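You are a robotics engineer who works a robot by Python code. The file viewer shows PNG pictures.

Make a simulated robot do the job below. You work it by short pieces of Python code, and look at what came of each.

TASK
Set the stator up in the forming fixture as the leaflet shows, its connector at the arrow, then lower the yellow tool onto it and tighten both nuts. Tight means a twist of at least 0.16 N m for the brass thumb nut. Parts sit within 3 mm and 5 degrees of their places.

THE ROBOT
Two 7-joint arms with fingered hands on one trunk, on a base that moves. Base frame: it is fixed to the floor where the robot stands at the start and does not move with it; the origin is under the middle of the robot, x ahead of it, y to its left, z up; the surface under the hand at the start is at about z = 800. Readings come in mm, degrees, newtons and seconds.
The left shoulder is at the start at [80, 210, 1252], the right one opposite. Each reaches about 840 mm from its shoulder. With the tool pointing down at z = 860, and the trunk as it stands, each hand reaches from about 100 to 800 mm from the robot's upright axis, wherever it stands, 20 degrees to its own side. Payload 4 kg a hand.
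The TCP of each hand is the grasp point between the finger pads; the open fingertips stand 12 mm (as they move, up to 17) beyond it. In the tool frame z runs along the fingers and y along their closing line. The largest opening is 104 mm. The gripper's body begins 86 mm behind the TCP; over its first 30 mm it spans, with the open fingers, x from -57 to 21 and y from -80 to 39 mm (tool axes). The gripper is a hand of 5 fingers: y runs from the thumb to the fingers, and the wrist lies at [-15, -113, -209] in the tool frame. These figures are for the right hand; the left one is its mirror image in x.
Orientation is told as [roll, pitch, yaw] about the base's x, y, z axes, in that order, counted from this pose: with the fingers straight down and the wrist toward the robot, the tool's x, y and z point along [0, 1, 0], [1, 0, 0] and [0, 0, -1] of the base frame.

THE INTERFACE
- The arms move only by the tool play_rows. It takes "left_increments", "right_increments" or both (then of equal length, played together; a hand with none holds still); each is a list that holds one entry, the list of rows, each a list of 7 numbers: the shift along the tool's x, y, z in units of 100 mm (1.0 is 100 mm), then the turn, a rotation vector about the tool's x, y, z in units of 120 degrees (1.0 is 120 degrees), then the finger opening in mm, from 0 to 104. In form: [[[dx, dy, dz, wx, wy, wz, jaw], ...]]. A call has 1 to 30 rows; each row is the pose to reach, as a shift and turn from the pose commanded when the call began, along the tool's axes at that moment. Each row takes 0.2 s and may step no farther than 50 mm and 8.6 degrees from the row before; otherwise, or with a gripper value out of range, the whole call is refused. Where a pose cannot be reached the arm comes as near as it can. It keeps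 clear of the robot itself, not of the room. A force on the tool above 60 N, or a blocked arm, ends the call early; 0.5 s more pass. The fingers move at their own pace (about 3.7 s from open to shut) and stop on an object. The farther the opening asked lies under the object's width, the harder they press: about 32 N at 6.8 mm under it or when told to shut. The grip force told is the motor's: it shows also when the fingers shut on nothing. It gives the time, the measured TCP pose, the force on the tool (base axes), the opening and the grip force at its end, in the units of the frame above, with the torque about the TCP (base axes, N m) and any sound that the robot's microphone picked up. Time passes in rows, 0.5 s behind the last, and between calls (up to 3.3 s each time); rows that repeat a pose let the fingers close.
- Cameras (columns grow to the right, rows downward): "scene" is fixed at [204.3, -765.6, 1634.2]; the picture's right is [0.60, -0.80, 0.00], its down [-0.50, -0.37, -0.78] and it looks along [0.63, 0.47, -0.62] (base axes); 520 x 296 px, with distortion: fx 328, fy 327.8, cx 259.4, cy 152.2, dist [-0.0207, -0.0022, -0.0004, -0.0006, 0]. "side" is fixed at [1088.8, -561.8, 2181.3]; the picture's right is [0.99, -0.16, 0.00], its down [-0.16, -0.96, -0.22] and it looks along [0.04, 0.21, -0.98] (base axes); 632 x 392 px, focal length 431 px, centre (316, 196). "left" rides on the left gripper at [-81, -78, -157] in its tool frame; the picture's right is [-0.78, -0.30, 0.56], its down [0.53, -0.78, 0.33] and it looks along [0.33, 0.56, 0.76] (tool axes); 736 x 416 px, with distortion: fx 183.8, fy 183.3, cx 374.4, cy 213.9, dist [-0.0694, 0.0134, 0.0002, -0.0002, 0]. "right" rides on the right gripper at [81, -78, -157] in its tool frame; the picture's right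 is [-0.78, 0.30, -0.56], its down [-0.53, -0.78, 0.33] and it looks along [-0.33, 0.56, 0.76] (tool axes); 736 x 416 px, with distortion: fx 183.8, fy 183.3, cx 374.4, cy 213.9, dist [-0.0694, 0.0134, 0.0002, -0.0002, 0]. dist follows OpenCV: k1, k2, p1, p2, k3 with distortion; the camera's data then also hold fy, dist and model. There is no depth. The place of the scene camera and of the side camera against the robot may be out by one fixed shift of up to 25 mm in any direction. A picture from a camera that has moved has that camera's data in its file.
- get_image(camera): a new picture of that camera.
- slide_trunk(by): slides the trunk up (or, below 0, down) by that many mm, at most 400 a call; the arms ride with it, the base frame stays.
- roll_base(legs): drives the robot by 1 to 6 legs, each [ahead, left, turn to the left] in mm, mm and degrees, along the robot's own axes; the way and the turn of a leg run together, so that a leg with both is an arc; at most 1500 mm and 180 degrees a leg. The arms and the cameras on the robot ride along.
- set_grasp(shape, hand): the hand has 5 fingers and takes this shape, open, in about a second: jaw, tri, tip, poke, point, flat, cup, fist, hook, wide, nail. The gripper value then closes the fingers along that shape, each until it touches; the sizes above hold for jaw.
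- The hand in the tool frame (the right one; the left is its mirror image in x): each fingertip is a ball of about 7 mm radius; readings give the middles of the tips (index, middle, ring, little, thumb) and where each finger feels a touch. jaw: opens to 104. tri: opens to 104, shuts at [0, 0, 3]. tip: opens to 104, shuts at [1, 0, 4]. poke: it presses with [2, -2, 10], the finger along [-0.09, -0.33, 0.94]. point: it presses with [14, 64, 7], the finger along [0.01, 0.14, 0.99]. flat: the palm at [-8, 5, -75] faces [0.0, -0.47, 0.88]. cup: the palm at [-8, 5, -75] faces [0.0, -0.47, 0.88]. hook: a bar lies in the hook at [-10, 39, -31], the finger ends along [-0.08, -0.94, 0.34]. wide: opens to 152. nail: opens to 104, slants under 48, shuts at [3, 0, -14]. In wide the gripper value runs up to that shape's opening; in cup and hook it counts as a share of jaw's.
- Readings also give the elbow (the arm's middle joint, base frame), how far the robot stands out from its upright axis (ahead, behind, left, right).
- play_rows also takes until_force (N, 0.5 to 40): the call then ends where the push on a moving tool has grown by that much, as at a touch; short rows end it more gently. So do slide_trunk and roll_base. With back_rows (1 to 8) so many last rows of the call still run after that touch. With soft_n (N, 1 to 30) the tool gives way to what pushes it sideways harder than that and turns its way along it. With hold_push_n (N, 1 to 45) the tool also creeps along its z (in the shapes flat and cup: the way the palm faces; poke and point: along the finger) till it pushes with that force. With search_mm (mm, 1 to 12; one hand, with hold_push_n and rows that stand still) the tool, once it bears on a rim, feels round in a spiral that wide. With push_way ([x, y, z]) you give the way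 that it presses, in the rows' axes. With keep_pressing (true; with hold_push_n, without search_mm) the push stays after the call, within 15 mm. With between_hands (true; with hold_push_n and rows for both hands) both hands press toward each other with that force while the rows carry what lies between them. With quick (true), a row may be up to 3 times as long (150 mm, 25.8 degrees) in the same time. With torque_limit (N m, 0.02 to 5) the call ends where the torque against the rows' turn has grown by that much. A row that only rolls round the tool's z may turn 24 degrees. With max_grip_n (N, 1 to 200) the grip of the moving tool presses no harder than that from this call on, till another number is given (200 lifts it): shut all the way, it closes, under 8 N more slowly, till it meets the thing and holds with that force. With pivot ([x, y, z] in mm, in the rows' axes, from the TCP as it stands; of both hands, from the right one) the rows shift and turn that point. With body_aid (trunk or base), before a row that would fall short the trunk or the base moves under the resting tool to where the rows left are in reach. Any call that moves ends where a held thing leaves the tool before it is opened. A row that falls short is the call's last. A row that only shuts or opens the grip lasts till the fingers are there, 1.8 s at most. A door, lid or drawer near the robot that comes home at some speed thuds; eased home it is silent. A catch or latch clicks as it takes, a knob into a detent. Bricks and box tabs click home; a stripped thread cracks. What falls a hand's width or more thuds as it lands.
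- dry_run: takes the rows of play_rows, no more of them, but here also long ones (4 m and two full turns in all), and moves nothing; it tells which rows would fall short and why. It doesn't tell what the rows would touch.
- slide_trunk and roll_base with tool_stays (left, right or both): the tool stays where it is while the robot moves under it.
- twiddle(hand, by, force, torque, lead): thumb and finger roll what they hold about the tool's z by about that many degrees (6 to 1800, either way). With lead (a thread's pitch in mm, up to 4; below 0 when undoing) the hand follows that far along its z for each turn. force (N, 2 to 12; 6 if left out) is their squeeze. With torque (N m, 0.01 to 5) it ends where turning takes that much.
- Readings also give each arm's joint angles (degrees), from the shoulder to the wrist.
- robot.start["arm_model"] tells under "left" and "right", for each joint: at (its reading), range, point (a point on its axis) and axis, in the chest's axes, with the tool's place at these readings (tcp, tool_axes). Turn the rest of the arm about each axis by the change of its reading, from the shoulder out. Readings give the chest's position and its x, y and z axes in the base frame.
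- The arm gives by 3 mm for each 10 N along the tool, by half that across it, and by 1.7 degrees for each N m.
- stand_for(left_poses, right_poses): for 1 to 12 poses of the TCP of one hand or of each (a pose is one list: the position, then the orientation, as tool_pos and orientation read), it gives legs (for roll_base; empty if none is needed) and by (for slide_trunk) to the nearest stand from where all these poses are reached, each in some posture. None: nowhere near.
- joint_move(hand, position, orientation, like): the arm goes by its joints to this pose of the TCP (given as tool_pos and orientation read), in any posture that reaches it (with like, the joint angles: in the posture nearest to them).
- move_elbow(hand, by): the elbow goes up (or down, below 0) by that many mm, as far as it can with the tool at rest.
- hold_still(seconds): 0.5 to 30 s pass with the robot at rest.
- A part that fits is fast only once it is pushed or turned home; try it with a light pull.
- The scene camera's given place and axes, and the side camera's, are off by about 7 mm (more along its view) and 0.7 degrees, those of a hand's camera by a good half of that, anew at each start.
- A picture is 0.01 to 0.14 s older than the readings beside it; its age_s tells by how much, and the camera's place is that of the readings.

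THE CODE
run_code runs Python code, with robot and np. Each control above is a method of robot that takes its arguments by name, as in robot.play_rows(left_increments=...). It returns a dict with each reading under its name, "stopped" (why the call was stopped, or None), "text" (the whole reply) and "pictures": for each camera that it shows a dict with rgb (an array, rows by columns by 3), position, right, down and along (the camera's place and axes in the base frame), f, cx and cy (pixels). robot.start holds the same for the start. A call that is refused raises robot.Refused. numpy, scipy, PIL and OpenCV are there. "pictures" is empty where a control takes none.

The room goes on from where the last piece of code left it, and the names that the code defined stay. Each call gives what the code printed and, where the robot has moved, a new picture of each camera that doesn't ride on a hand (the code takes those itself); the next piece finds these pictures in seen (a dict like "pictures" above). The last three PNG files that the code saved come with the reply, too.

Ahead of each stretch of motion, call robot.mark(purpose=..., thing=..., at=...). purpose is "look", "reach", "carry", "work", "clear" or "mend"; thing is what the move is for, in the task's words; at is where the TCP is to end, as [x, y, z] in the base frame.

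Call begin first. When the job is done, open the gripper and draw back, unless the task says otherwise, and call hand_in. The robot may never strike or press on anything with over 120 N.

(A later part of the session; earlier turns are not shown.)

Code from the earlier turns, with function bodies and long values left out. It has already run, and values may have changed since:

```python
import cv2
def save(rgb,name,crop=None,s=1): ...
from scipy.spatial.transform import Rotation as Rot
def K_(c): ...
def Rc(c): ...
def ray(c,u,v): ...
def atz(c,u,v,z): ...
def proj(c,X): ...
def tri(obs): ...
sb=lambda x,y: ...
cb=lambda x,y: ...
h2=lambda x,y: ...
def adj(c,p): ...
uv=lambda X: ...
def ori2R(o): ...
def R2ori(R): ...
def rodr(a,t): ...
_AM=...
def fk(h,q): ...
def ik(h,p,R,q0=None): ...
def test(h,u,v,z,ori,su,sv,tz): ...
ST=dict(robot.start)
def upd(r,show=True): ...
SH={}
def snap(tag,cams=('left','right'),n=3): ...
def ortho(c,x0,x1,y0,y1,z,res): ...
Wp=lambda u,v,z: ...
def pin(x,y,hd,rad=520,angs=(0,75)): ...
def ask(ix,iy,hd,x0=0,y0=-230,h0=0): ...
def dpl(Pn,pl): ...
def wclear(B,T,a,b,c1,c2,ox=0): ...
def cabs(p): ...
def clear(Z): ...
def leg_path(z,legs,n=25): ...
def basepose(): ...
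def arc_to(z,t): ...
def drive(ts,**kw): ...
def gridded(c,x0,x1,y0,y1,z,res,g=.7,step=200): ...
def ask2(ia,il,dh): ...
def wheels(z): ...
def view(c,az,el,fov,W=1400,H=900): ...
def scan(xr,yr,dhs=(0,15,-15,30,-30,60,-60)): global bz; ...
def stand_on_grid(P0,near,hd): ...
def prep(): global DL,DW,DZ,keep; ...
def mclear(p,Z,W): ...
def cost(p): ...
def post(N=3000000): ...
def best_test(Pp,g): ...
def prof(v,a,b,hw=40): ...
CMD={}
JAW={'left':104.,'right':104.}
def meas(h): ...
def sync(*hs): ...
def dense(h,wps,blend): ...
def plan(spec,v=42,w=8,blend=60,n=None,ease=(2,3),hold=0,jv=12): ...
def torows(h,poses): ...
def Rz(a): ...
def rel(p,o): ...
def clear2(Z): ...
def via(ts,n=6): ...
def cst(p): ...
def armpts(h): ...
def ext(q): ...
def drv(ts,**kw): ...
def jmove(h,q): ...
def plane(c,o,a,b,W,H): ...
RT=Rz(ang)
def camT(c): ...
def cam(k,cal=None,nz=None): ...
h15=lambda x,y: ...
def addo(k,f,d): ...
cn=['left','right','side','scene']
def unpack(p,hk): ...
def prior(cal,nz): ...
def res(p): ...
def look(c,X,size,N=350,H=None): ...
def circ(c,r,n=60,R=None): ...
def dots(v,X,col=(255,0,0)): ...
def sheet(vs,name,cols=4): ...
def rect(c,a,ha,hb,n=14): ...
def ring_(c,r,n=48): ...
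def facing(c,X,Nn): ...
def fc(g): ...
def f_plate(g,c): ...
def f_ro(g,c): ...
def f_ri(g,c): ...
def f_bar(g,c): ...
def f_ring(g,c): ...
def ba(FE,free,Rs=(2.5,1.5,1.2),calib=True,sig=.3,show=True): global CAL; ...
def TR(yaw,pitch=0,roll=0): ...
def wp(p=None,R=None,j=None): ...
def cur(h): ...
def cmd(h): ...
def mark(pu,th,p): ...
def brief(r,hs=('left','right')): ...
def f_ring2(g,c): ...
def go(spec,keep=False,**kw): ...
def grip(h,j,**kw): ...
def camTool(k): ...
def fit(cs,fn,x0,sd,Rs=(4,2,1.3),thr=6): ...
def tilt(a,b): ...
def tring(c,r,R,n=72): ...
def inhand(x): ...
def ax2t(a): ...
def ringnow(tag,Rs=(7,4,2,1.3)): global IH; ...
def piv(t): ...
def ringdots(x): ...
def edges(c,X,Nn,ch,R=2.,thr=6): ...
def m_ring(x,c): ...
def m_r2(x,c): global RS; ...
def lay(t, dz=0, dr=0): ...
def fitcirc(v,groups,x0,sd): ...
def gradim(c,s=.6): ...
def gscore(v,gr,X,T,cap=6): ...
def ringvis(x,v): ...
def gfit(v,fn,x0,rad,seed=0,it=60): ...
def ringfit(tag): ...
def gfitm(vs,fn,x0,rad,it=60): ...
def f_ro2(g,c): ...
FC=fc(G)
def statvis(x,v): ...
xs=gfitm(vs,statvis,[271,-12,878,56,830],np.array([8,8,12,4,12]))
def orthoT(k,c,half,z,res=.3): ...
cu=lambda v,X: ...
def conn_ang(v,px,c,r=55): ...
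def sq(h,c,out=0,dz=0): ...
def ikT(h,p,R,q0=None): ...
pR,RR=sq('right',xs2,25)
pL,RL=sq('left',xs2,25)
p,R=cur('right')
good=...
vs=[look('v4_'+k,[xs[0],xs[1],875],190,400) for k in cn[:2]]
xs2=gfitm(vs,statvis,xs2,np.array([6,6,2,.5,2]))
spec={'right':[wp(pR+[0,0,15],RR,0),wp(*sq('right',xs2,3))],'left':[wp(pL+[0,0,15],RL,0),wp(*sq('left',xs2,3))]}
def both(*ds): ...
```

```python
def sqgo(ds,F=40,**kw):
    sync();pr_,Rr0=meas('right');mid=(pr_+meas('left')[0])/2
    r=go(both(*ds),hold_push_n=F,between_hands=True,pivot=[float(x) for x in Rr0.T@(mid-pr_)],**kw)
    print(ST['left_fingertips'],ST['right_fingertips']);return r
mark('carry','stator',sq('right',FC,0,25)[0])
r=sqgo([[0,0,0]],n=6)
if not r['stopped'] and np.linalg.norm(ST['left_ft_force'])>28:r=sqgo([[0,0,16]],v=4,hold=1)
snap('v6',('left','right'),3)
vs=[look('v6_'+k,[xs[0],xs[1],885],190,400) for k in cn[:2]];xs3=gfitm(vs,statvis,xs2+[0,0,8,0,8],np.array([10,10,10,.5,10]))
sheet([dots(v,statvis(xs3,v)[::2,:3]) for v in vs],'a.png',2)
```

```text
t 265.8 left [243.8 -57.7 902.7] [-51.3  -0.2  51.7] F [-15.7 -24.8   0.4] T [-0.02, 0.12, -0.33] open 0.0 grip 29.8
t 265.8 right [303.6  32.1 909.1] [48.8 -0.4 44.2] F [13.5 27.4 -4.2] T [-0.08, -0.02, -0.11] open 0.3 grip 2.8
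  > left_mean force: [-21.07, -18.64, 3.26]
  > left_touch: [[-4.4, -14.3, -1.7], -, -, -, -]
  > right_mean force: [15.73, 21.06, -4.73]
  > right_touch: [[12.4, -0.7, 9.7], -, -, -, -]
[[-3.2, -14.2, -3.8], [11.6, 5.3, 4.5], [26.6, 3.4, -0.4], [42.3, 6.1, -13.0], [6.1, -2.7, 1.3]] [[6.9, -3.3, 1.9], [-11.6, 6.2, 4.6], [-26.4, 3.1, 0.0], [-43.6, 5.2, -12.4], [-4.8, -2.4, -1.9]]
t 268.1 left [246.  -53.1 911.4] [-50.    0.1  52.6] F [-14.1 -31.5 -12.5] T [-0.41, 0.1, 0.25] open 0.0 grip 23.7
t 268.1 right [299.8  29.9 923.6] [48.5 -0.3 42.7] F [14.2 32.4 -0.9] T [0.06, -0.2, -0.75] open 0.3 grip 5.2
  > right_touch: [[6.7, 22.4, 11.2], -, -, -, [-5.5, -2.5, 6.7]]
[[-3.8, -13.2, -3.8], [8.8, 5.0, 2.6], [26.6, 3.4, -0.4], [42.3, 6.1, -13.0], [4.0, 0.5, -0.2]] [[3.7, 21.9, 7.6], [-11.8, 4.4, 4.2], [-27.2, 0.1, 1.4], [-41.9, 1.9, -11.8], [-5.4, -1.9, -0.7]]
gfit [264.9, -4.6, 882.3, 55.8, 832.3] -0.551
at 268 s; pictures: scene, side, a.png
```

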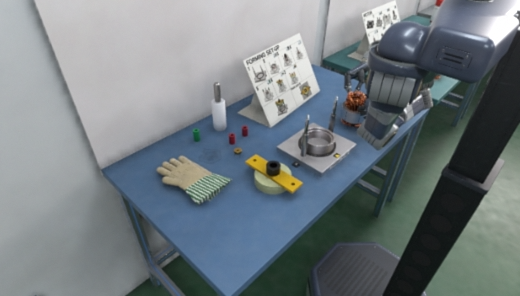

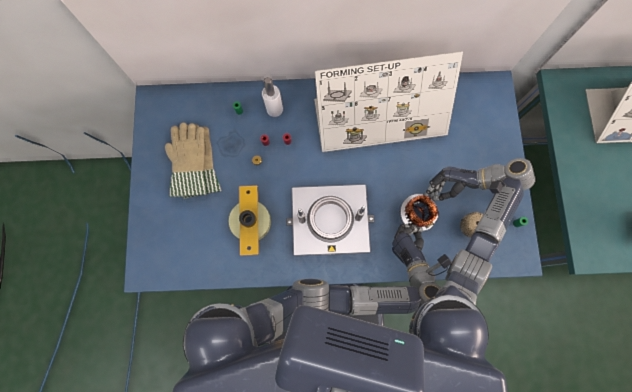

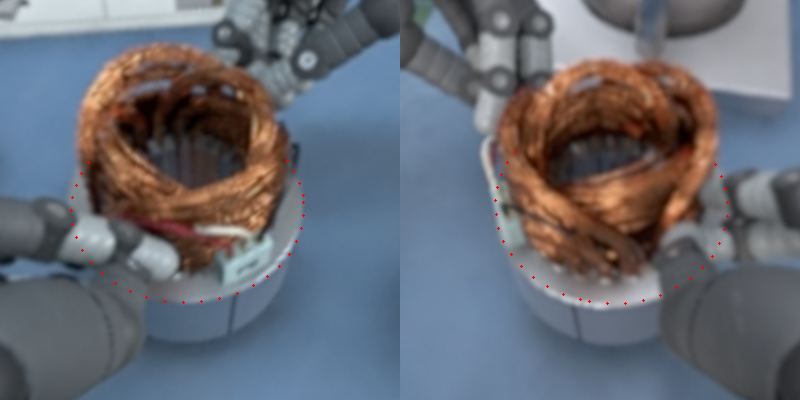

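```python
mark('mend','stator',sq('right',xs2,40)[0])
d=np.array([np.cos(np.radians(58)),np.sin(np.radians(58)),0]);pl_,pr_=cur('left')[0],cur('right')[0]
go({'left':[wp(pl_-[0,0,5]),wp(pl_-d*45)],'right':[wp(pr_-[0,0,3]),wp(pr_+d*45)]},v=8,blend=2)
snap('v7',('left','right'),3)
vs=[look('v7_'+k,[xs[0],xs[1],875],190,400) for k in cn[:2]];xs3=gfitm(vs,statvis,[265,-5,880,56.3,832],np.array([8,8,2,.5,2]))
def palm(h,c,al,z,out=0,dip=20):
    a=np.radians(al);e=np.array([np.cos(a),np.sin(a),0]);t=np.array([-np.sin(a),np.cos(a),0]);s=1 if h=='right' else -1
    n=-s*e;f=t*np.cos(np.radians(dip))-np.array([0,0,np.sin(np.radians(dip))])
    ft=np.array([0,.882,.471]);nt=np.array([0,-.471,.882]);R=np.c_[f,n,np.cross(f,n)]@np.c_[ft,nt,np.cross(ft,nt)].T
    R=Rot.from_matrix(R).as_matrix();return np.r_[c[:2],z]+s*e*(56.5+out)-R@[-8*s,5,-75],R
for h in('left','right'):
    q=None
    for c,al,z in((xs3,15,900),(xs3,15,960),([130,-5],45,960),(FC,72,960),(FC,72,925)):
        p,R=palm(h,c,al,z);q,e=ikT(h,p,R,q);ca=np.array(ST['chest axes']).T;ps=fk(h,q)[2];print(h,q,round(e,1),'elbow',uv(ca@ps[3]+ST['chest position']),'wrist',uv(ca@ps[5]+ST['chest position']),'cam',p+R@[81 if h=='right' else -81,-78,-157])
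print(ST['left_joint angles'],ST['right_joint angles'])
sheet([dots(v,statvis(xs3,v)[::2,:3]) for v in vs],'a.png',2)
```

```text
ENDED EARLY/OFF ['left', 'right']
t 271.0 left [229.4 -78.6 919.6] [-52.    0.   52.4] F [ 0.3 -0.2  0.5] T [-0.04, -0.03, 0.03] open 0.0 grip 3.6
t 271.0 right [315.   54.5 921.5] [49.9 -0.2 45.3] F [-1.2 -0.2 -0.2] T [-0.01, 0.02, 0.03] open 0.3 grip 3.3
gfit [272.1, -11.2, 878.4, 55.8, 830.2] -0.539
left [-97.2  35.3  51.7  53.8 -90.  -41.9 172. ] 40.2 elbow [ -68.8 -347.1 1040.1] wrist [ 175.8 -177.1  999.3] cam [ 204.8 -106.5 1021.9]
left [-98.4  36.3  47.9  58.5 -90.  -47.3 172. ] 20.4 elbow [ -66.3 -350.  1042.2] wrist [ 186.6 -187.6 1035. ] cam [ 204.8 -106.5 1081.9]
left [-107.    29.1   54.1   74.6  -86.5  -74.7  172. ] 39.6 elbow [-103.8 -366.2 1024.3] wrist [ 138.4 -190.8 1055.3] cam [ 119.3 -121.2 1081.9]
left [-107.    24.6   59.    84.1  -85.9  -95.4  172. ] 55.4 elbow [-123.5 -361.2 1015. ] wrist [  90.7 -157.3 1069.2] cam [  39.7 -114.7 1081.9]
left [-107.    24.7   62.2   81.1  -83.7  -92.4  172. ] 69.5 elbow [-122.4 -362.1 1015.6] wrist [  87.  -149.  1049.8] cam [  39.7 -114.7 1046.9]
right [ 50.5   3.4   3.2  75.1  71.  -91.   -3.7] 0.0 elbow [ 188.7 -311.5  991. ] wrist [ 428.6 -134.9  950.8] cam [ 378.1  -60.1 1021.9]
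right [ 50.4   3.    3.2  87.   71.6 -94.6   7.1] 0.0 elbow [ 187.1 -312.8  991. ] wrist [ 428.6 -134.9 1010.8] cam [ 378.1  -60.1 1081.9]
right [ 35.5   5.6 -10.3  84.4  72.7 -96.2   6.6] 0.0 elbow [ 199.5 -305.3  991.2] wrist [ 327.4  -33.9 1010.8] cam [ 246.2    5.7 1081.9]
right [ 14.7  17.8 -21.4  71.5  78.2 -92.    6.1] 0.0 elbow [ 216.8 -241.2 1000.4] wrist [ 185.4   57.6 1010.8] cam [  95.1   56.  1081.9]
right [ 14.1  17.9 -21.6  64.6  78.2 -90.   -0.2] 0.0 elbow [ 216.3 -240.4 1000.5] wrist [185.4  57.6 975.8] cam [  95.1   56.  1046.9]
[-72.7, 33.7, -27.0, 56.3, 134.8, 98.1, -17.1] [44.9, 51.8, -23.7, 27.8, 68.3, -111.3, -57.2]
at 275 s; pictures: scene, side, a.png
```

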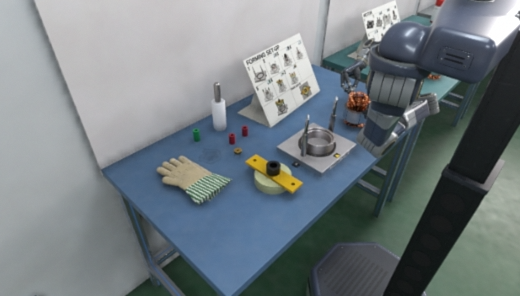

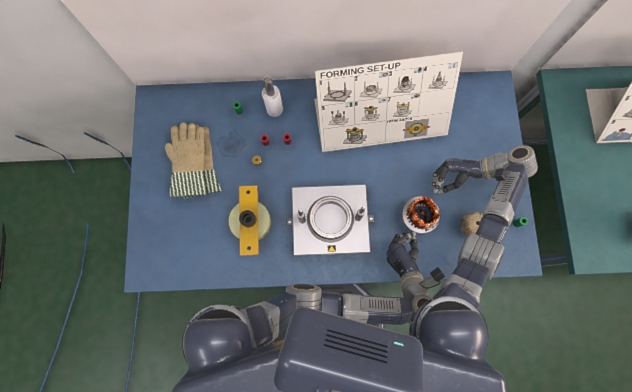

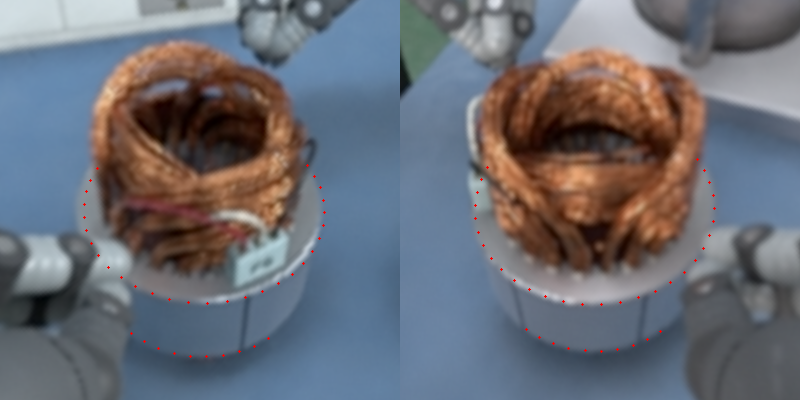

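```python
def chain(h,poses,q,off=(0,0,0),show=True):
    ca=np.array(ST['chest axes']).T;out=[]
    for p,R in poses:
        q,e=ikT(h,p-np.array(off),R,np.array(q,float));ps=fk(h,q)[2];m=np.minimum(q-_AM[h]['rg'][:,0],_AM[h]['rg'][:,1]-q).min();out.append((q,e,m))
        if show:print(h,q.round(),'err',round(e,1),'elbow',(uv(ca@ps[3]+ST['chest position'])+off).round(),'wrist',(uv(ca@ps[5]+ST['chest position'])+off).round())
    return out
SEQ=((xs3,10,900),(xs3,10,960),([130,-5],42,960),(FC,72,960),(FC,72,925))
for off in((0,0,0),(120,-40,0)):
    print(off);chain('left',[palm('left',*s) for s in SEQ],ST['left_joint angles'],off);chain('left',[palm('left',*s) for s in SEQ],[-30,25,-20,60,-70,-30,10],off)
```

```text
(0, 0, 0)
left [-59.  33. -34.  41. 120.  62.  21.] err 0.0 elbow [-105. -224. 1033.] wrist [ 183. -189.  951.]
left [-56.  32. -32.  55. 123.  65.   8.] err 0.0 elbow [-116. -223. 1028.] wrist [ 183. -189. 1011.]
left [-56.  23. -27.  66. 119.  95.  14.] err 0.0 elbow [-149. -247. 1010.] wrist [ 149. -204. 1011.]
left [-54.  18. -18.  71. 116. 115.  20.] err 0.0 elbow [-174. -263. 1001.] wrist [ 112. -169. 1011.]
left [-55.  18. -18.  65. 119. 112.  26.] err 0.0 elbow [-172. -264. 1001.] wrist [ 112. -169.  976.]
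left [-97.  34.  52.  54. -90. -37. 172.] err 32.7 elbow [ -76. -346. 1036.] wrist [ 166. -173.  991.]
left [-99.  34.  49.  60. -90. -42. 172.] err 12.8 elbow [ -74. -350. 1037.] wrist [ 176. -184. 1026.]
left [-107.   27.   53.   76.  -85.  -73.  172.] err 35.4 elbow [-113. -363. 1019.] wrist [ 132. -192. 1051.]
left [-107.   25.   59.   84.  -86.  -95.  172.] err 55.4 elbow [-124. -361. 1015.] wrist [  91. -157. 1069.]
left [-107.   25.   62.   81.  -84.  -92.  172.] err 69.5 elbow [-122. -362. 1016.] wrist [  87. -149. 1050.]
(120, -40, 0)
left [-46.  11. -19.  67. 107.  46.   8.] err 0.0 elbow [ -85. -319.  994.] wrist [ 183. -189.  951.]
left [-46.  11. -18.  79. 117.  50.  -6.] err 0.0 elbow [ -87. -321.  994.] wrist [ 183. -189. 1011.]
left [-45.   3. -16.  87. 110.  77.   5.] err 0.0 elbow [-114. -348.  992.] wrist [ 149. -204. 1011.]
left [-40.   1. -11.  89. 109.  96.  11.] err 0.0 elbow [-121. -359.  992.] wrist [ 112. -169. 1011.]
left [-40.   1. -11.  82. 109.  94.  17.] err 0.0 elbow [-121. -359.  992.] wrist [ 112. -169.  976.]
left [-107.   18.   65.   71.  -83.  -30.  172.] err 12.6 elbow [ -32. -394. 1005.] wrist [ 179. -183.  967.]
left [-107.   17.   59.   79.  -75.  -36.  166.] err 0.0 elbow [ -42. -390. 1002.] wrist [ 183. -189. 1011.]
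left [-107.    7.   54.   90.  -71.  -73.  172.] err 22.0 elbow [ -89. -374.  993.] wrist [ 148. -193. 1038.]
left [-107.   12.   69.   93.  -76.  -89.  172.] err 39.0 elbow [ -63. -385.  997.] wrist [ 112. -147. 1055.]
left [-107.   16.   75.   88.  -78.  -83.  172.] err 52.3 elbow [ -41. -392. 1002.] wrist [ 111. -135. 1034.]
at 275 s; pictures: none, as the robot has not moved
```

```python
AP,AF=3,68;HS=('left','right')
hov={h:[wp(cur(h)[0]+[0,0,45]+(d if h=='right' else -d)*10),wp(*palm(h,xs3,AP,1040,40))] for h in HS}
full={h:hov[h]+[wp(*palm(h,*s)) for s in((xs3,AP,900,25),(xs3,AP,955,25),(FC,AF,955,25),(FC,AF,925,25))] for h in HS}
go(full,dry=True,blend=10)
mark('mend','stator',palm('right',xs3,AP,900)[0])
if go(hov,dry=True,blend=30)['text'].startswith('every'):
    go(hov,blend=30)
    for h in HS:brief(robot.set_grasp(shape='flat',hand=h),(h,));JAW[h]=104.;print(ST[h+'_fingertips'],ST[h+'_joint angles'])
    go({h:[wp(*palm(h,*s)) for s in((xs3,AP,900,10),(xs3,AP,955),(FC,AF,955),(FC,AF,925))] for h in HS},dry=True,blend=10)
    snap('v8',HS,2);save(np.hstack([SH['v8_'+h]['rgb'] for h in HS]),'a.png')
```

```text
dry 28 every row is in reach
left fingertips at the last pose, as now bent (base frame): [[1117.0, -341.0, 930.0], [1117.0, -342.0, 910.0], [1122.0, -350.0, 896.0], [1126.0, -364.0, 882.0], [1122.0, -345.0, 919.0]]
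right fingertips at the last pose, as now bent (base frame): [[1124.0, -320.0, 927.0], [1130.0, -323.0, 910.0], [1137.0, -324.0, 895.0], [1151.0, -317.0, 883.0], [1133.0, -326.0, 922.0]]
dry 14 every row is in reach
left fingertips at the last pose, as now bent (base frame): [[1403.0, -352.0, 1045.0], [1402.0, -353.0, 1025.0], [1397.0, -361.0, 1011.0], [1385.0, -370.0, 998.0], [1401.0, -359.0, 1035.0]]
right fingertips at the last pose, as now bent (base frame): [[1454.0, -352.0, 1042.0], [1454.0, -358.0, 1025.0], [1456.0, -365.0, 1011.0], [1468.0, -374.0, 998.0], [1452.0, -362.0, 1037.0]]
t 279.7 left [ 242.    20.  1035.8] [-80.1  17.5  32.6] F [-0.1  0.1  0.4] T [-0.02, -0.02, -0.03] open 0.0 grip 3.6
t 279.7 right [ 299.2   21.3 1037.6] [ 80.1  17.7 -26.8] F [ 0.4 -0.5  0. ] T [0.01, 0.01, -0.03] open 0.3 grip 3.4
t 280.6 left [ 241.8   19.8 1035.8] [-80.1  17.4  32.6] F [ 0.7 -0.4 -0.7] T [0.02, 0.03, -0.03] open 0.0 grip 0.1
[[-14.5, 92.9, -20.0], [11.5, 104.3, -16.3], [32.0, 94.6, -18.7], [57.0, 69.3, -29.6], [-41.5, 54.0, -46.6]] [-50.0, 22.3, -26.9, 82.6, 128.9, 61.4, -17.4]
t 281.5 right [ 299.    21.3 1037.7] [ 80.1  17.7 -26.8] F [-0.1 -0.7  0.1] T [-0.03, -0.01, -0.04] open 0.3 grip 0.0
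[[11.8, 90.9, -17.7], [-10.8, 99.8, -13.5], [-32.9, 90.7, -17.0], [-57.4, 70.5, -31.8], [43.6, 53.6, -45.7]] [58.8, 4.8, 0.7, 101.2, 72.0, -93.7, 24.3]
dry 16 every row is in reach
left fingertips at the last pose, as now bent (base frame): [[1038.0, -344.0, 907.0], [1036.0, -344.0, 883.0], [1048.0, -355.0, 865.0], [1075.0, -371.0, 854.0], [1063.0, -365.0, 949.0]]
right fingertips at the last pose, as now bent (base frame): [[1084.0, -257.0, 909.0], [1083.0, -256.0, 884.0], [1097.0, -265.0, 866.0], [1126.0, -277.0, 852.0], [1117.0, -268.0, 954.0]]
at 282 s; pictures: scene, side, a.png
```

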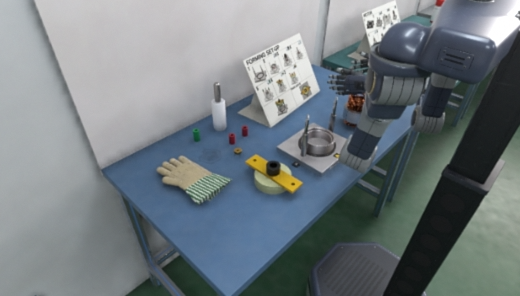

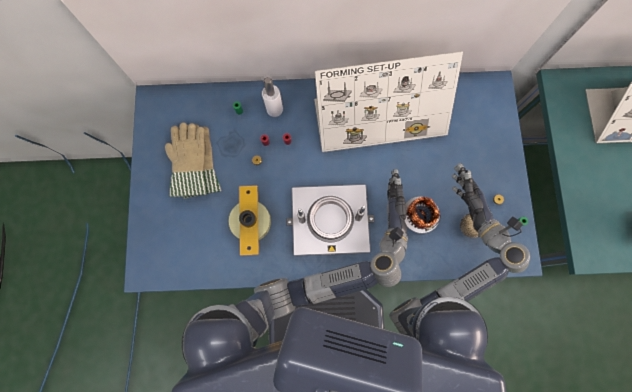

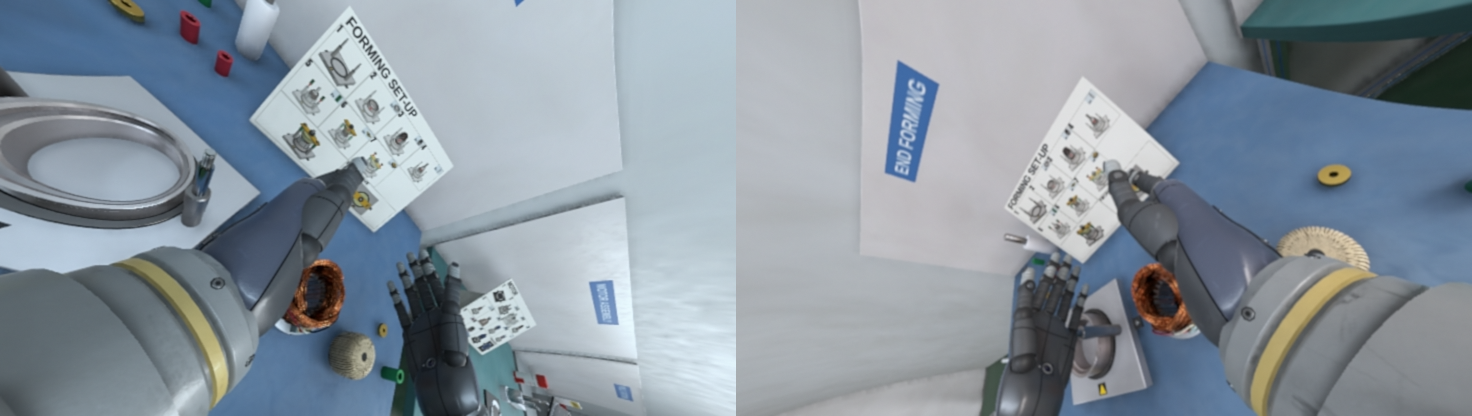

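```python
c3=np.array([271,-11.])
mark('reach','stator',palm('right',c3,AP,898)[0])
go({h:[wp(*palm(h,c3,AP,965,11)),wp(*palm(h,c3,AP,898,9)),wp(*palm(h,c3,AP,898,4))] for h in HS},blend=[30,3],v=22)
def palms():return [meas(h)[0]+meas(h)[1]@[8 if h=='left' else -8,5,-75] for h in HS]
def sqrows(path,F=42,**kw):
    # path: list of (shift in table axes, turn about vertical)
    sync();mid=np.mean(palms(),0);a={}
    for h in HS:
        R=CMD[h][1];a[h+'_increments']=[[[float(x) for x in np.r_[R.T@RT@np.array(s,float)/100,R.T@[0,0,t]/120,104]] for s,t in path]]
    r=robot.play_rows(**a,hold_push_n=F,between_hands=True,pivot=[float(x) for x in CMD['right'][1].T@(mid-CMD['right'][0])],**kw);brief(r);sync();sqinfo();return r
def sqinfo():
    pp=[uv(p) for p in palms()];dd=pp[1]-pp[0];print('palms',pp[0],pp[1],'mid',np.mean(pp,0),'gap',round(np.linalg.norm(dd),1),'ang',round(np.degrees(np.arctan2(dd[1],dd[0])),1),'sumF',RT.T@(np.array(ST['left_ft_force'])+ST['right_ft_force']))
sqinfo()
if max(np.linalg.norm(ST[h+'_ft_force']) for h in HS)<15:r=sqrows([([0,0,0],0)]*6)
snap('v9',HS,2);sheet([look('v9_'+h,[271,-11,890],220,400) for h in HS],'a.png',2)
```

```text
t 284.0 left [278.7  19.3 897.8] [-80.6  17.8  32.5] F [ 0.2  0.8 -0.6] T [0.04, -0.02, 0.04] open 0.0 grip 0.1
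t 284.0 right [259.6  23.1 895.1] [ 80.7  17.6 -26.7] F [ 0.3  0.6 -0.1] T [-0.01, 0.02, -0.03] open 96.0 grip 0.1
palms [211.9 -16.  900.4] [329.6  -5.4 897.6] mid [270.7 -10.7 899. ] gap 118.2 ang 5.1 sumF [ 0.5  1.5 -0.7]
t 285.7 left [245.3  25.1 890. ] [-80.6  17.8  32.5] F [-0.7 -1.1  0. ] T [0.04, 0.02, -0.01] open 0.0 grip 0.1
t 285.7 right [249.1  25.5 894. ] [ 80.6  17.5 -26.7] F [ 7.7 -0.3  2.1] T [-0.08, 0.05, 0.28] open 96.0 grip 0.1
  > left_mean force: [-0.29, -0.22, 0.32]
  > right_mean force: [2.88, -0.46, 0.57]
  > right_touch: [-, -, -, -, [15.8, -13.5, -76.1]]
palms [178.5 -10.2 892.6] [319.1  -2.9 896.7] mid [248.8  -6.6 894.6] gap 140.9 ang 3.0 sumF [ 7.  -1.3  2.1]
at 286 s; pictures: scene, side, a.png
```

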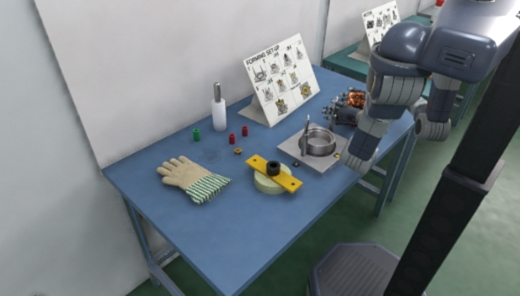

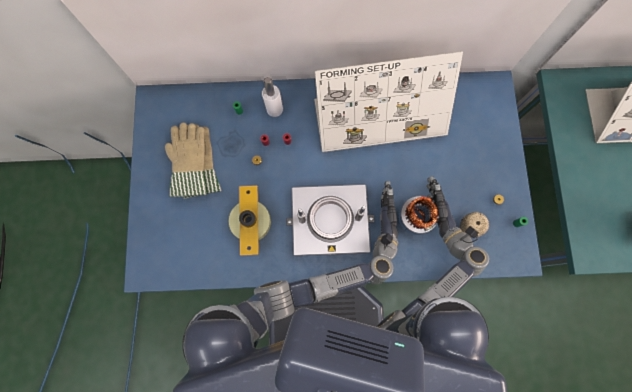

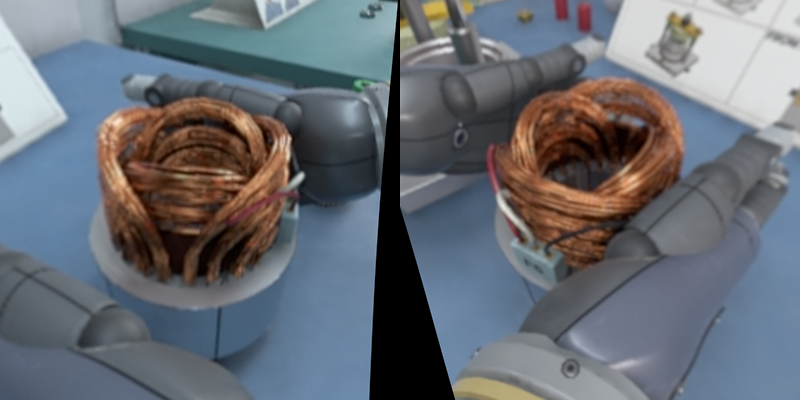

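```python
vs=[look('v9_'+k,[xs[0],xs[1],875],190,400) for k in HS];xs4=gfitm(vs,statvis,[268,-10,880,56.3,832],np.array([8,8,2,.5,2]));c3=xs4[:2]
mark('mend','stator',palm('left',c3,AP,896)[0])
go({h:[wp(*palm(h,c3,AP,896,-2))] for h in HS},v=10);sqinfo()
eA=lambda a:np.array([np.cos(np.radians(a)),np.sin(np.radians(a)),0]);SG={'left':-1,'right':1}
def sqF(al):return np.mean([SG[h]*(RT.T@ST[h+'_ft_force'])@eA(al) for h in HS])
for i in range(3):
    F=sqF(AP)
    if F>36:break
    st=min(5.5,(41-F)/6)
    go({h:[wp(cmd(h)[0]-SG[h]*eA(AP)*st)] for h in HS},keep=True,v=2.5,ease=(0,0));sqinfo()
snap('v10',HS,2);sheet([look('v10_'+h,[271,-11,890],220,400) for h in HS],'a.png',2)
```

```text
gfit [264.4, -11.0, 881.5, 56.2, 832.5] -0.524
t 288.1 left [275.9  21.9 895.2] [-80.4  17.5  32.7] F [ 0.4  0.  -0.3] T [-0.02, -0.01, 0.0] open 0.0 grip 0.1
t 288.1 right [247.7  19.6 891.8] [ 80.3  17.5 -25.9] F [ 5.7  1.  -0.3] T [0.01, 0.19, 0.24] open 96.0 grip 0.0
  > right_touch: [-, -, -, -, [18.9, -8.2, -73.1]]
palms [209.2 -13.6 898.1] [318.2  -7.7 894.8] mid [263.7 -10.6 896.5] gap 109.2 ang 3.1 sumF [ 6.1  1.1 -0.6]
t 289.2 left [277.   22.9 894.8] [-80.4  17.6  32.7] F [-7.7 -1.1  1.4] T [0.01, -0.14, -0.17] open 0.0 grip 0.0
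t 289.2 right [244.4  19.5 890.2] [ 80.7  17.7 -26.3] F [12.7  0.4 -1.1] T [0.02, 0.36, 0.32] open 96.0 grip 0.1
  > left_touch: [-, -, -, -, [-20.8, -1.8, -69.9]]
  > right_touch: [-, -, -, -, [21.0, -3.6, -70.8]]
palms [210.3 -12.5 897.7] [314.6  -8.5 892.7] mid [262.4 -10.5 895.2] gap 104.5 ang 2.2 sumF [ 4.9 -0.7  0.3]
t 290.3 left [278.1  25.  891.3] [-80.4  17.8  32.8] F [-15.4  -1.3  -1.7] T [0.12, -0.48, -0.34] open 0.0 grip 0.2
t 290.3 right [244.5  19.4 892.4] [ 80.6  17.6 -26.2] F [21.5 -0.9  1.4] T [0.13, 0.35, 0.54] open 96.0 grip 0.0
  > left_touch: [-, -, -, -, [-22.0, -2.7, -71.3]]
  > right_touch: [-, -, -, -, [18.0, -5.0, -73.4]]
palms [211.5 -10.6 894.2] [314.8  -8.4 895. ] mid [263.1  -9.5 894.6] gap 103.3 ang 1.2 sumF [ 6.1 -2.2 -0.3]
ENDED EARLY/OFF ['left']
t 291.3 left [278.3  25.4 891.4] [-80.7  17.8  32.6] F [-22.7  -3.    1.1] T [0.04, -0.32, -0.55] open 0.0 grip 0.0
t 291.3 right [242.7  18.9 891.5] [ 80.9  17.6 -26.1] F [26.8  2.7 -2.9] T [0.06, 0.68, 0.84] open 96.0 grip 0.0
  > left_touch: [-, -, -, -, [-21.3, -3.5, -71.3]]
  > right_touch: [-, -, -, [-50.7, 22.8, -70.8], [20.7, -3.0, -71.3]]
palms [211.5 -10.  893.9] [312.9  -8.9 893.8] mid [262.2  -9.5 893.8] gap 101.4 ang 0.6 sumF [ 4.1 -0.3 -1.8]
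at 291 s; pictures: scene, side, a.png
```

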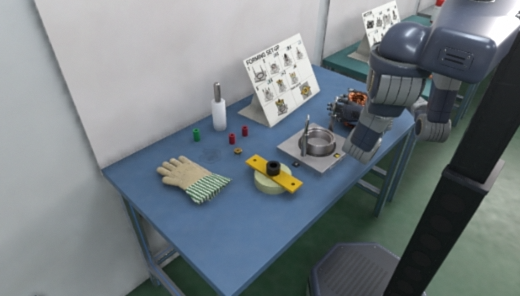

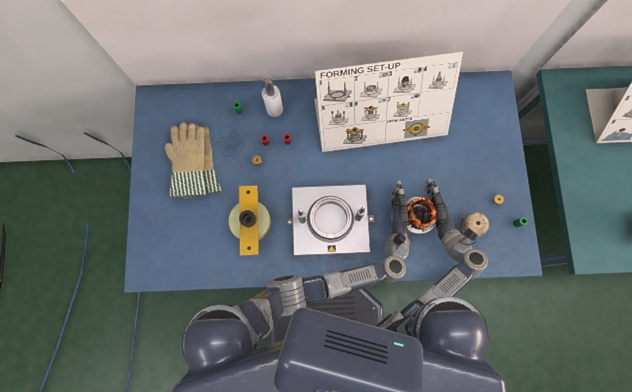

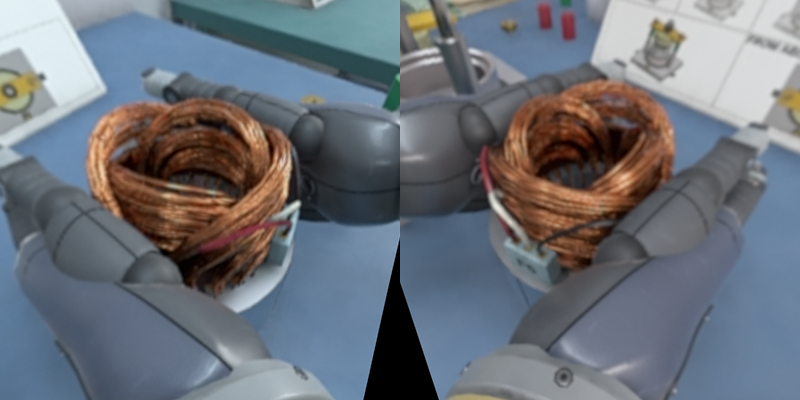

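```python
SQ={h:list(palm(h,c3,AP,896,-18.5 if h=='left' else -19.5)) for h in HS};SQa=AP
def sqmove(wps,dry=False,**kw):
    # wps: (shift, turn, extra squeeze, height difference right-left), all from the present commanded poses
    global SQa
    for h in HS:CMD[h]=wp(*SQ[h])[:2]
    mid=np.mean([SQ[h][0]+SQ[h][1]@[8 if h=='left' else -8,5,-75] for h in HS],0)
    def at(h,s,t,e,dz):return mid+np.array(s,float)+Rz(t)@(SQ[h][0]-mid-SG[h]*eA(SQa)*e)+[0,0,SG[h]*dz/2],Rz(t)@SQ[h][1]
    a={h+'_increments':torows(h,[wp(*at(h,*w),104.) for w in wps]) for h in HS}
    if dry:print(robot.dry_run(**a)['text'].split('\n')[0]);return
    r=robot.play_rows(**a,**kw);brief(r);sqinfo()
    new={h:list(at(h,*wps[-1])) for h in HS};SQ.update(new);SQa+=wps[-1][1];print('squeeze',round(sqF(SQa),1));return r
def ramp(s,t=0,e=0,dz=0,n=8):
    f=(1-np.cos(np.pi*np.arange(1,n+1)/n))/2;return [(np.array(s)*k,t*k,e*k,dz*k) for k in f]
mark('carry','stator',palm('right',FC,AF,920)[0])
r=sqmove(ramp([1,0,0],e=10,n=5))
if not r['stopped']:r=sqmove(ramp([0,0,22],n=9))
snap('v11',('left','right','scene'),2);vs=[look('v11_'+k,[262,-10,885],220,400) for k in('left','right','scene')]
sheet([dots(v,statvis(xs4+[-2,1,0,0,0],v)[::2,:3]) for v in vs],'a.png',3)
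```

```text
t 292.8 left [278.4  25.7 892. ] [-80.2  17.9  32.6] F [-48.   -6.9   9. ] T [-0.13, -0.26, -1.29] open 0.0 grip 0.2
t 292.8 right [243.2  18.6 892.9] [ 81.4  17.9 -26.2] F [ 45.3   1.6 -10.7] T [0.13, 1.1, 1.24] open 96.0 grip 0.1
  > left_touch: [-, -, -, [49.0, 19.5, -73.4], [-18.8, -4.6, -72.5]]
  > right_touch: [-, -, -, [-50.1, 22.5, -71.8], [20.9, -1.9, -70.8]]
palms [211.6  -9.5 895.1] [313.4  -9.6 894.5] mid [262.5  -9.5 894.8] gap 101.8 ang -0.0 sumF [-2.7 -5.3 -1.7]
squeeze 46.8
t 295.1 left [281.8  25.7 906. ] [-79.6  17.3  32.1] F [-39.1  -3.6  -5. ] T [0.21, -0.15, -1.41] open 0.0 grip 0.1
t 295.1 right [240.8  18.2 912.2] [ 79.3  16.3 -26.5] F [38.   3.1 -9.6] T [0.36, -0.33, 1.15] open 96.0 grip 0.1
  > left_touch: [-, -, -, [48.6, 21.4, -74.1], [-15.3, -10.5, -76.4]]
  > right_touch: [-, -, -, [-50.0, 28.8, -69.5], [14.8, -1.8, -71.9]]
palms [214.6  -8.8 909.9] [310.9  -9.6 916.6] mid [262.8  -9.2 913.3] gap 96.6 ang -0.5 sumF [ -1.1  -0.5 -14.6]
squeeze 38.7
at 295 s; pictures: scene, side, a.png
```

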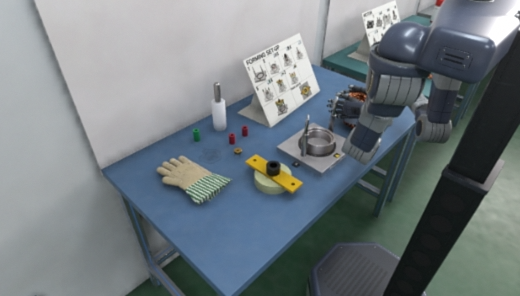

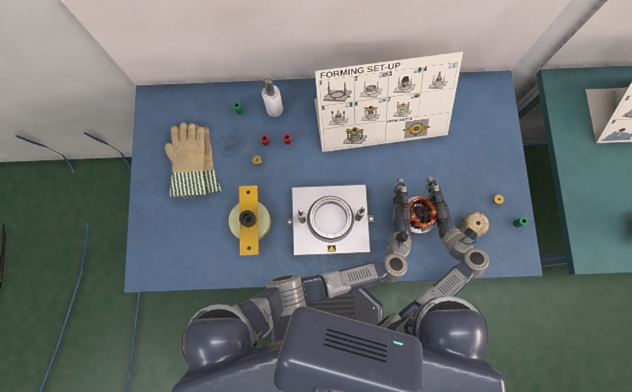

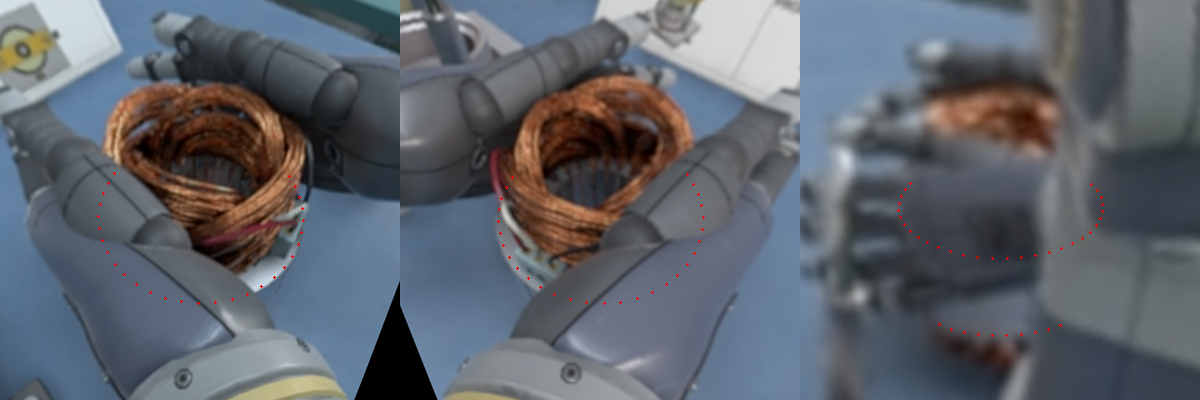

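```python
_palm=palm
def palm(h,c,al,z,out=0,dip=20,phi=0):
    p,R=_palm(h,c,al,z,out,dip);pc=p+R@[-8*SG[h],5,-75];Rt=Rot.from_rotvec(eA(al+90)*np.radians(phi)*SG[h]).as_matrix();return pc+Rt@(p-pc),Rt@R
c3=np.array([262.5,-9.5]);mark('mend','stator',palm('right',c3,AP,870,-6,8,2)[0])
for h in HS:CMD[h]=wp(*SQ[h])[:2]
pl=plan({h:[wp(*palm(h,c3,AP,912,3)),wp(*palm(h,c3,AP,870,3,8,2)),wp(*palm(h,c3,AP,870,-3,8,2))] for h in HS},v=12,w=4,blend=3)
brief(robot.play_rows(**{h+'_increments':torows(h,pl[h]) for h in HS}));sqinfo()
if max(np.linalg.norm(ST[h+'_ft_force']) for h in HS)<10:
    sync();pl=plan({h:[wp(*palm(h,c3,AP,870,-6,8,2)),wp(*palm(h,c3,AP,870,-28,8,2))] for h in HS},v=5,blend=0)
    brief(robot.play_rows(**{h+'_increments':torows(h,pl[h]) for h in HS}));sqinfo()
    SQ={h:list(palm(h,c3,AP,870,-28,8,2)) for h in HS};SQa=AP
```

```text
t 297.4 left [271.7  24.5 877.9] [-88.1   8.   31. ] F [ 0.1 -0.2  1.2] T [0.01, 0.02, -0.01] open 0.0 grip 0.0
t 297.4 right [246.3  22.8 875.9] [ 87.5   7.9 -25. ] F [ 4.6 -0.5  3.2] T [-0.08, -0.13, 0.2] open 96.0 grip 0.0
  > right_touch: [-, -, -, -, [1.8, -10.9, -83.7]]
palms [205.1 -10.6 871.7] [316.4  -5.2 870.5] mid [260.7  -7.9 871.1] gap 111.4 ang 2.8 sumF [ 4.7 -0.7  4.4]
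t 299.4 left [280.7  31.7 870. ] [-83.3   8.5  32.3] F [-12.7  -5.1  13.3] T [-0.71, 0.62, -0.24] open 0.0 grip 0.0
t 299.4 right [250.8  22.5 876.6] [ 87.7   7.4 -24.3] F [ 9.3 -2.   3.1] T [-0.08, -0.15, 0.14] open 96.0 grip 0.0
  > left_touch: [-, -, -, -, [-6.2, -9.9, -82.1]]
  > right_touch: [-, -, -, -, [18.8, -0.1, -71.1]]
  > stopped in row 8 (left hand): the force on the tool passed its limit at 62 N (the readings are from after the stop); the commanded pose is now the measured one
palms [214.2  -4.3 870.1] [321.2  -4.6 871. ] mid [267.7  -4.4 870.5] gap 106.9 ang -0.1 sumF [-3.4 -7.1 16.4]
at 299 s; hardest force stop 62 N; pictures: scene, side
```

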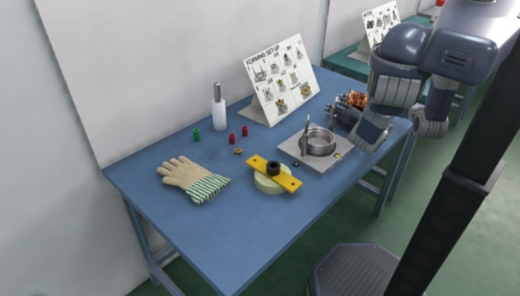

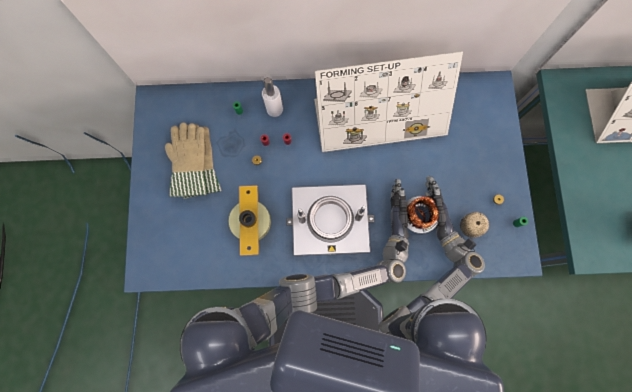

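```python
c3=np.array([266.,-7]);mark('mend','stator',palm('right',c3,AP,881,-6,8,0)[0])
go({h:[wp(*palm(h,c3,AP,881,3,8,0))] for h in HS},v=6,w=3);sqinfo()
snap('v12',('left','right','side'),3);vs=[look('v12_'+k,[264,-8,880],190,400) for k in('left','right','side')]
def corevis(x,v):
    X,NT=tring(np.r_[x[:2],x[2]],56.3,np.eye(3),120);m=NT[:,:3]@eA(SQa-90)>.6
    if v['position'][2]>1500:m|=NT[:,:3]@eA(SQa+90)>.5
    return np.c_[X,NT[:,3:]][m]
SQa=AP;xs5=gfitm(vs,corevis,[264,-8,880.5],np.array([9,9,1]))
sheet([dots(v,corevis(xs5,v)[::2,:3]) for v in vs],'a.png',3)
```

```text
t 301.1 left [271.1  20.6 882.6] [-87.7   5.4  31.2] F [-0.7 -0.8 -0.1] T [-0.02, -0.01, 0.0] open 0.0 grip 0.0
t 301.1 right [251.4  22.8 882.7] [ 86.5   7.3 -25.7] F [ 2.3 -0.6  0.5] T [0.01, 0.04, 0.01] open 96.0 grip 0.1
  > right_touch: [-, -, -, -, [24.2, 5.7, -65.8]]
palms [204.4 -14.5 877.2] [321.2  -5.8 878.7] mid [262.8 -10.2 877.9] gap 117.2 ang 4.2 sumF [ 1.6 -1.4  0.4]
gfit [267.6, -11.2, 881.5] -0.803
at 301 s; pictures: scene, side, a.png
```

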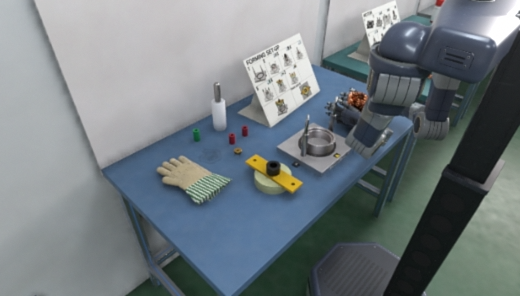

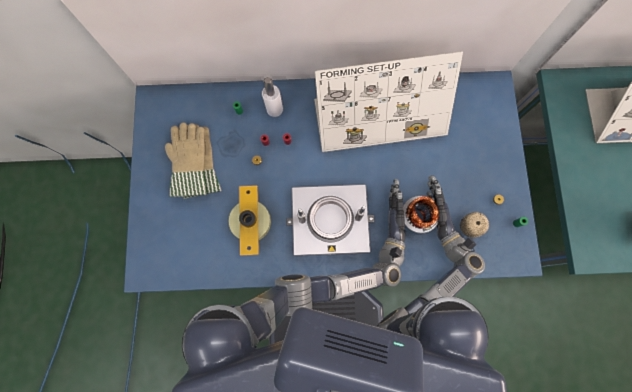

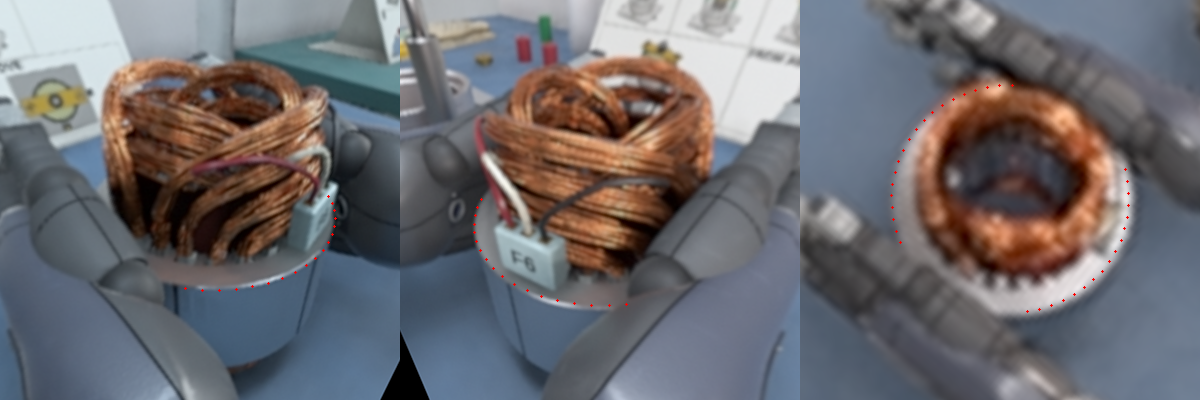

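```python
c3=xs5[:2]+[0,1]
def sqline(r):
    upd(r,False);pp=[uv(p) for p in palms()];dd=pp[1]-pp[0]
    print('mid',np.mean(pp,0),'gap',round(np.linalg.norm(dd),1),'dz',round(dd[2],1),'ang',round(np.degrees(np.arctan2(dd[1],dd[0])),1),'FL',RT.T@ST['left_ft_force'],'FR',RT.T@ST['right_ft_force'],'W',round(-ST['left_ft_force'][2]-ST['right_ft_force'][2],1),r['stopped'] or '',[l for l in r['text'].split('\n') if 'reach' in l or 'sound' in l] or '')
def sqmove(wps,dry=False,**kw):
    global SQa
    for h in HS:CMD[h]=wp(*SQ[h])[:2]
    mid=np.mean([SQ[h][0]+SQ[h][1]@[8 if h=='left' else -8,5,-75] for h in HS],0)
    def at(h,s,t,e,dz):return mid+np.array(s,float)+Rz(t)@(SQ[h][0]-mid-SG[h]*eA(SQa)*e)+[0,0,SG[h]*dz/2],Rz(t)@SQ[h][1]
    a={h+'_increments':torows(h,[wp(*at(h,*w),104.) for w in wps]) for h in HS}
    if dry:t=robot.dry_run(**a)['text'].split('\n')[0];print(t);return t.startswith('every')
    r=robot.play_rows(**a,**kw);sqline(r)
    new={h:list(at(h,*wps[-1])) for h in HS};SQ.update(new);SQa+=wps[-1][1];return r
touch=lambda:print([l for l in ST['text'].split('\n') if 'touch' in l])
sync();SQ={h:list(palm(h,c3,AP,881,-17,8,0)) for h in HS};SQa=AP
pl=plan({h:[wp(*palm(h,c3,AP,881,-3,8,0)),wp(*SQ[h])] for h in HS},v=5,blend=0)
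mark('carry','stator',palm('right',FC,AF,915,-6,8)[0])
r=robot.play_rows(**{h+'_increments':torows(h,pl[h]) for h in HS});sqline(r)
def balance(Ft,mx=6):
    F=sqF(SQa);dF=ST['right_ft_force'][2]-ST['left_ft_force'][2];return dict(e=float(np.clip((Ft-F)/2.6,-5,mx)),dz=float(np.clip(dF/3,-4,4)))
for i in range(3):
    if sqF(SQa)>44 or r['stopped']:break
    r=sqmove(ramp([0,0,0],n=2,**balance(48)))
touch()
for i in range(4):
    if r['stopped']:break
    r=sqmove(ramp([0,0,5.5],n=2,**balance(48,2)))
touch()
```

```text
mid [268.   -8.3 880.4] gap 103.5 dz 7.7 ang 2.5 FL [-27.7  -5.7   7.7] FR [26.6  4.7 -3.2] W -4.5  
mid [268.7  -8.3 879.4] gap 103.3 dz 8.4 ang 1.3 FL [-38.3  -7.8   3.7] FR [36.8  6.1 -2.2] W -1.5  
mid [268.7  -8.4 879.5] gap 102.8 dz 8.3 ang 1.1 FL [-50.5  -7.5   4.9] FR [44.7  4.8 -3.4] W -1.5  
['left_touch: [-, -, -, -, [-19.9, -4.1, -72.2]]', 'right_touch: [-, -, -, -, [24.6, 3.7, -66.9]]']
mid [268.9  -8.8 879.4] gap 103.1 dz 8.0 ang 1.3 FL [-44.1  -2.7  -8.9] FR [42.7  3.3 -9.9] W 18.8  
mid [268.2  -8.6 883.1] gap 103.6 dz 9.0 ang 1.9 FL [-43.9  -2.  -15.7] FR [ 44.5   2.7 -10.2] W 25.9  
mid [269.3  -7.3 887.7] gap 102.3 dz 8.6 ang 0.6 FL [-49.2  -3.7 -12.2] FR [ 49.1   4.2 -14.2] W 26.4  
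mid [267.7  -7.2 893. ] gap 102.1 dz 7.3 ang 0.5 FL [-48.5  -3.4 -11.4] FR [ 48.6   2.5 -14.7] W 26.1  
['left_touch: [-, -, -, -, [-22.0, -2.8, -71.8]]', 'right_touch: [-, -, -, [-50.3, 22.3, -70.7], [22.9, 2.9, -68.0]]']
at 309 s; pictures: scene, side
```

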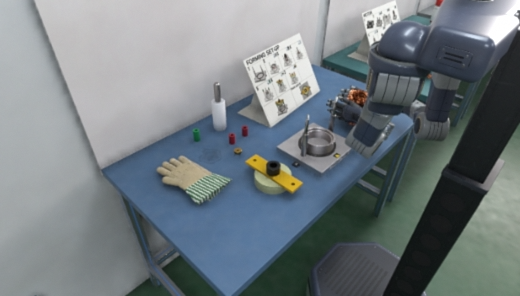

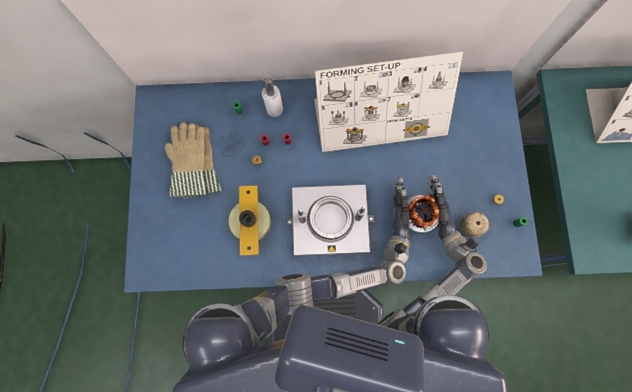

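```python
def core2(x,v):
    R=tilt(x[3],x[4]);out=[]
    for dz,th in((0,.62),(-48.5,.8)):
        X,NT=tring(x[:3]+R[:,2]*dz,56.3,R,120);m=NT[:,:3]@eA(SQa-90)>th
        if dz<0:m&=((v['position']-X)*NT[:,:3]).sum(1)>30
        out.append(np.c_[X,NT[:,3:]][m])
    return np.vstack(out)
def statnow(tag,x0,rad=(5,5,7,5,5),pic=True):
    snap(tag,HS,3);vs=[look(tag+'_'+k,x0[:3],190,400) for k in HS];x=gfitm(vs,core2,x0,np.array(rad))
    if pic:sheet([dots(v,core2(x,v)[::2,:3]) for v in vs],'a.png',2)
    return x
def slip(a,b):
    out=[]
    for h in HS:
        A_,B_=[cv2.cvtColor(SH[t+'_'+h]['rgb'].astype(np.uint8),cv2.COLOR_RGB2GRAY) for t in(a,b)];im=SH[a+'_'+h]['rgb']
        m=cv2.erode(cv2.morphologyEx(((im[...,0]>im[...,2]+18)&(im[...,0]>im[...,1]+15)).astype(np.uint8),cv2.MORPH_CLOSE,np.ones((5,5))),np.ones((13,13)))
        p=cv2.goodFeaturesToTrack(A_,40,.02,4,mask=m);q,st,_=cv2.calcOpticalFlowPyrLK(A_,B_,p,None,winSize=(13,13),maxLevel=2);out.append(np.round(np.median((q-p)[st[:,0]>0,0],0),2).tolist())
    print('slip px',np.round(out,2).tolist());return np.abs(out).max()
xs6=statnow('w0',np.array([268,-9,889,0,0.]))
sqline(robot.hold_still(seconds=1.5));snap('w1',HS,3);slip('w0','w1')
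print(ST['trunk travel left (down, up)'],ST['left_joint angles'],ST['right_joint angles'])
```

```text
gfit [267.0, -10.4, 893.3, 1.8, 0.6] -0.565
mid [267.5  -7.5 893. ] gap 102.3 dz 7.2 ang 1.0 FL [-48.5  -2.4 -12.3] FR [ 48.2   3.1 -15.3] W 27.6  
slip px [[-1.37, -0.08], [0.47, 0.14]]
[-668.0, 172.0] [-60.6, 31.6, -29.0, 33.5, 96.1, 56.0, 32.8] [53.3, -5.2, 1.8, 75.4, 86.3, -81.5, -15.6]
at 310 s; pictures: scene, side, a.png
```

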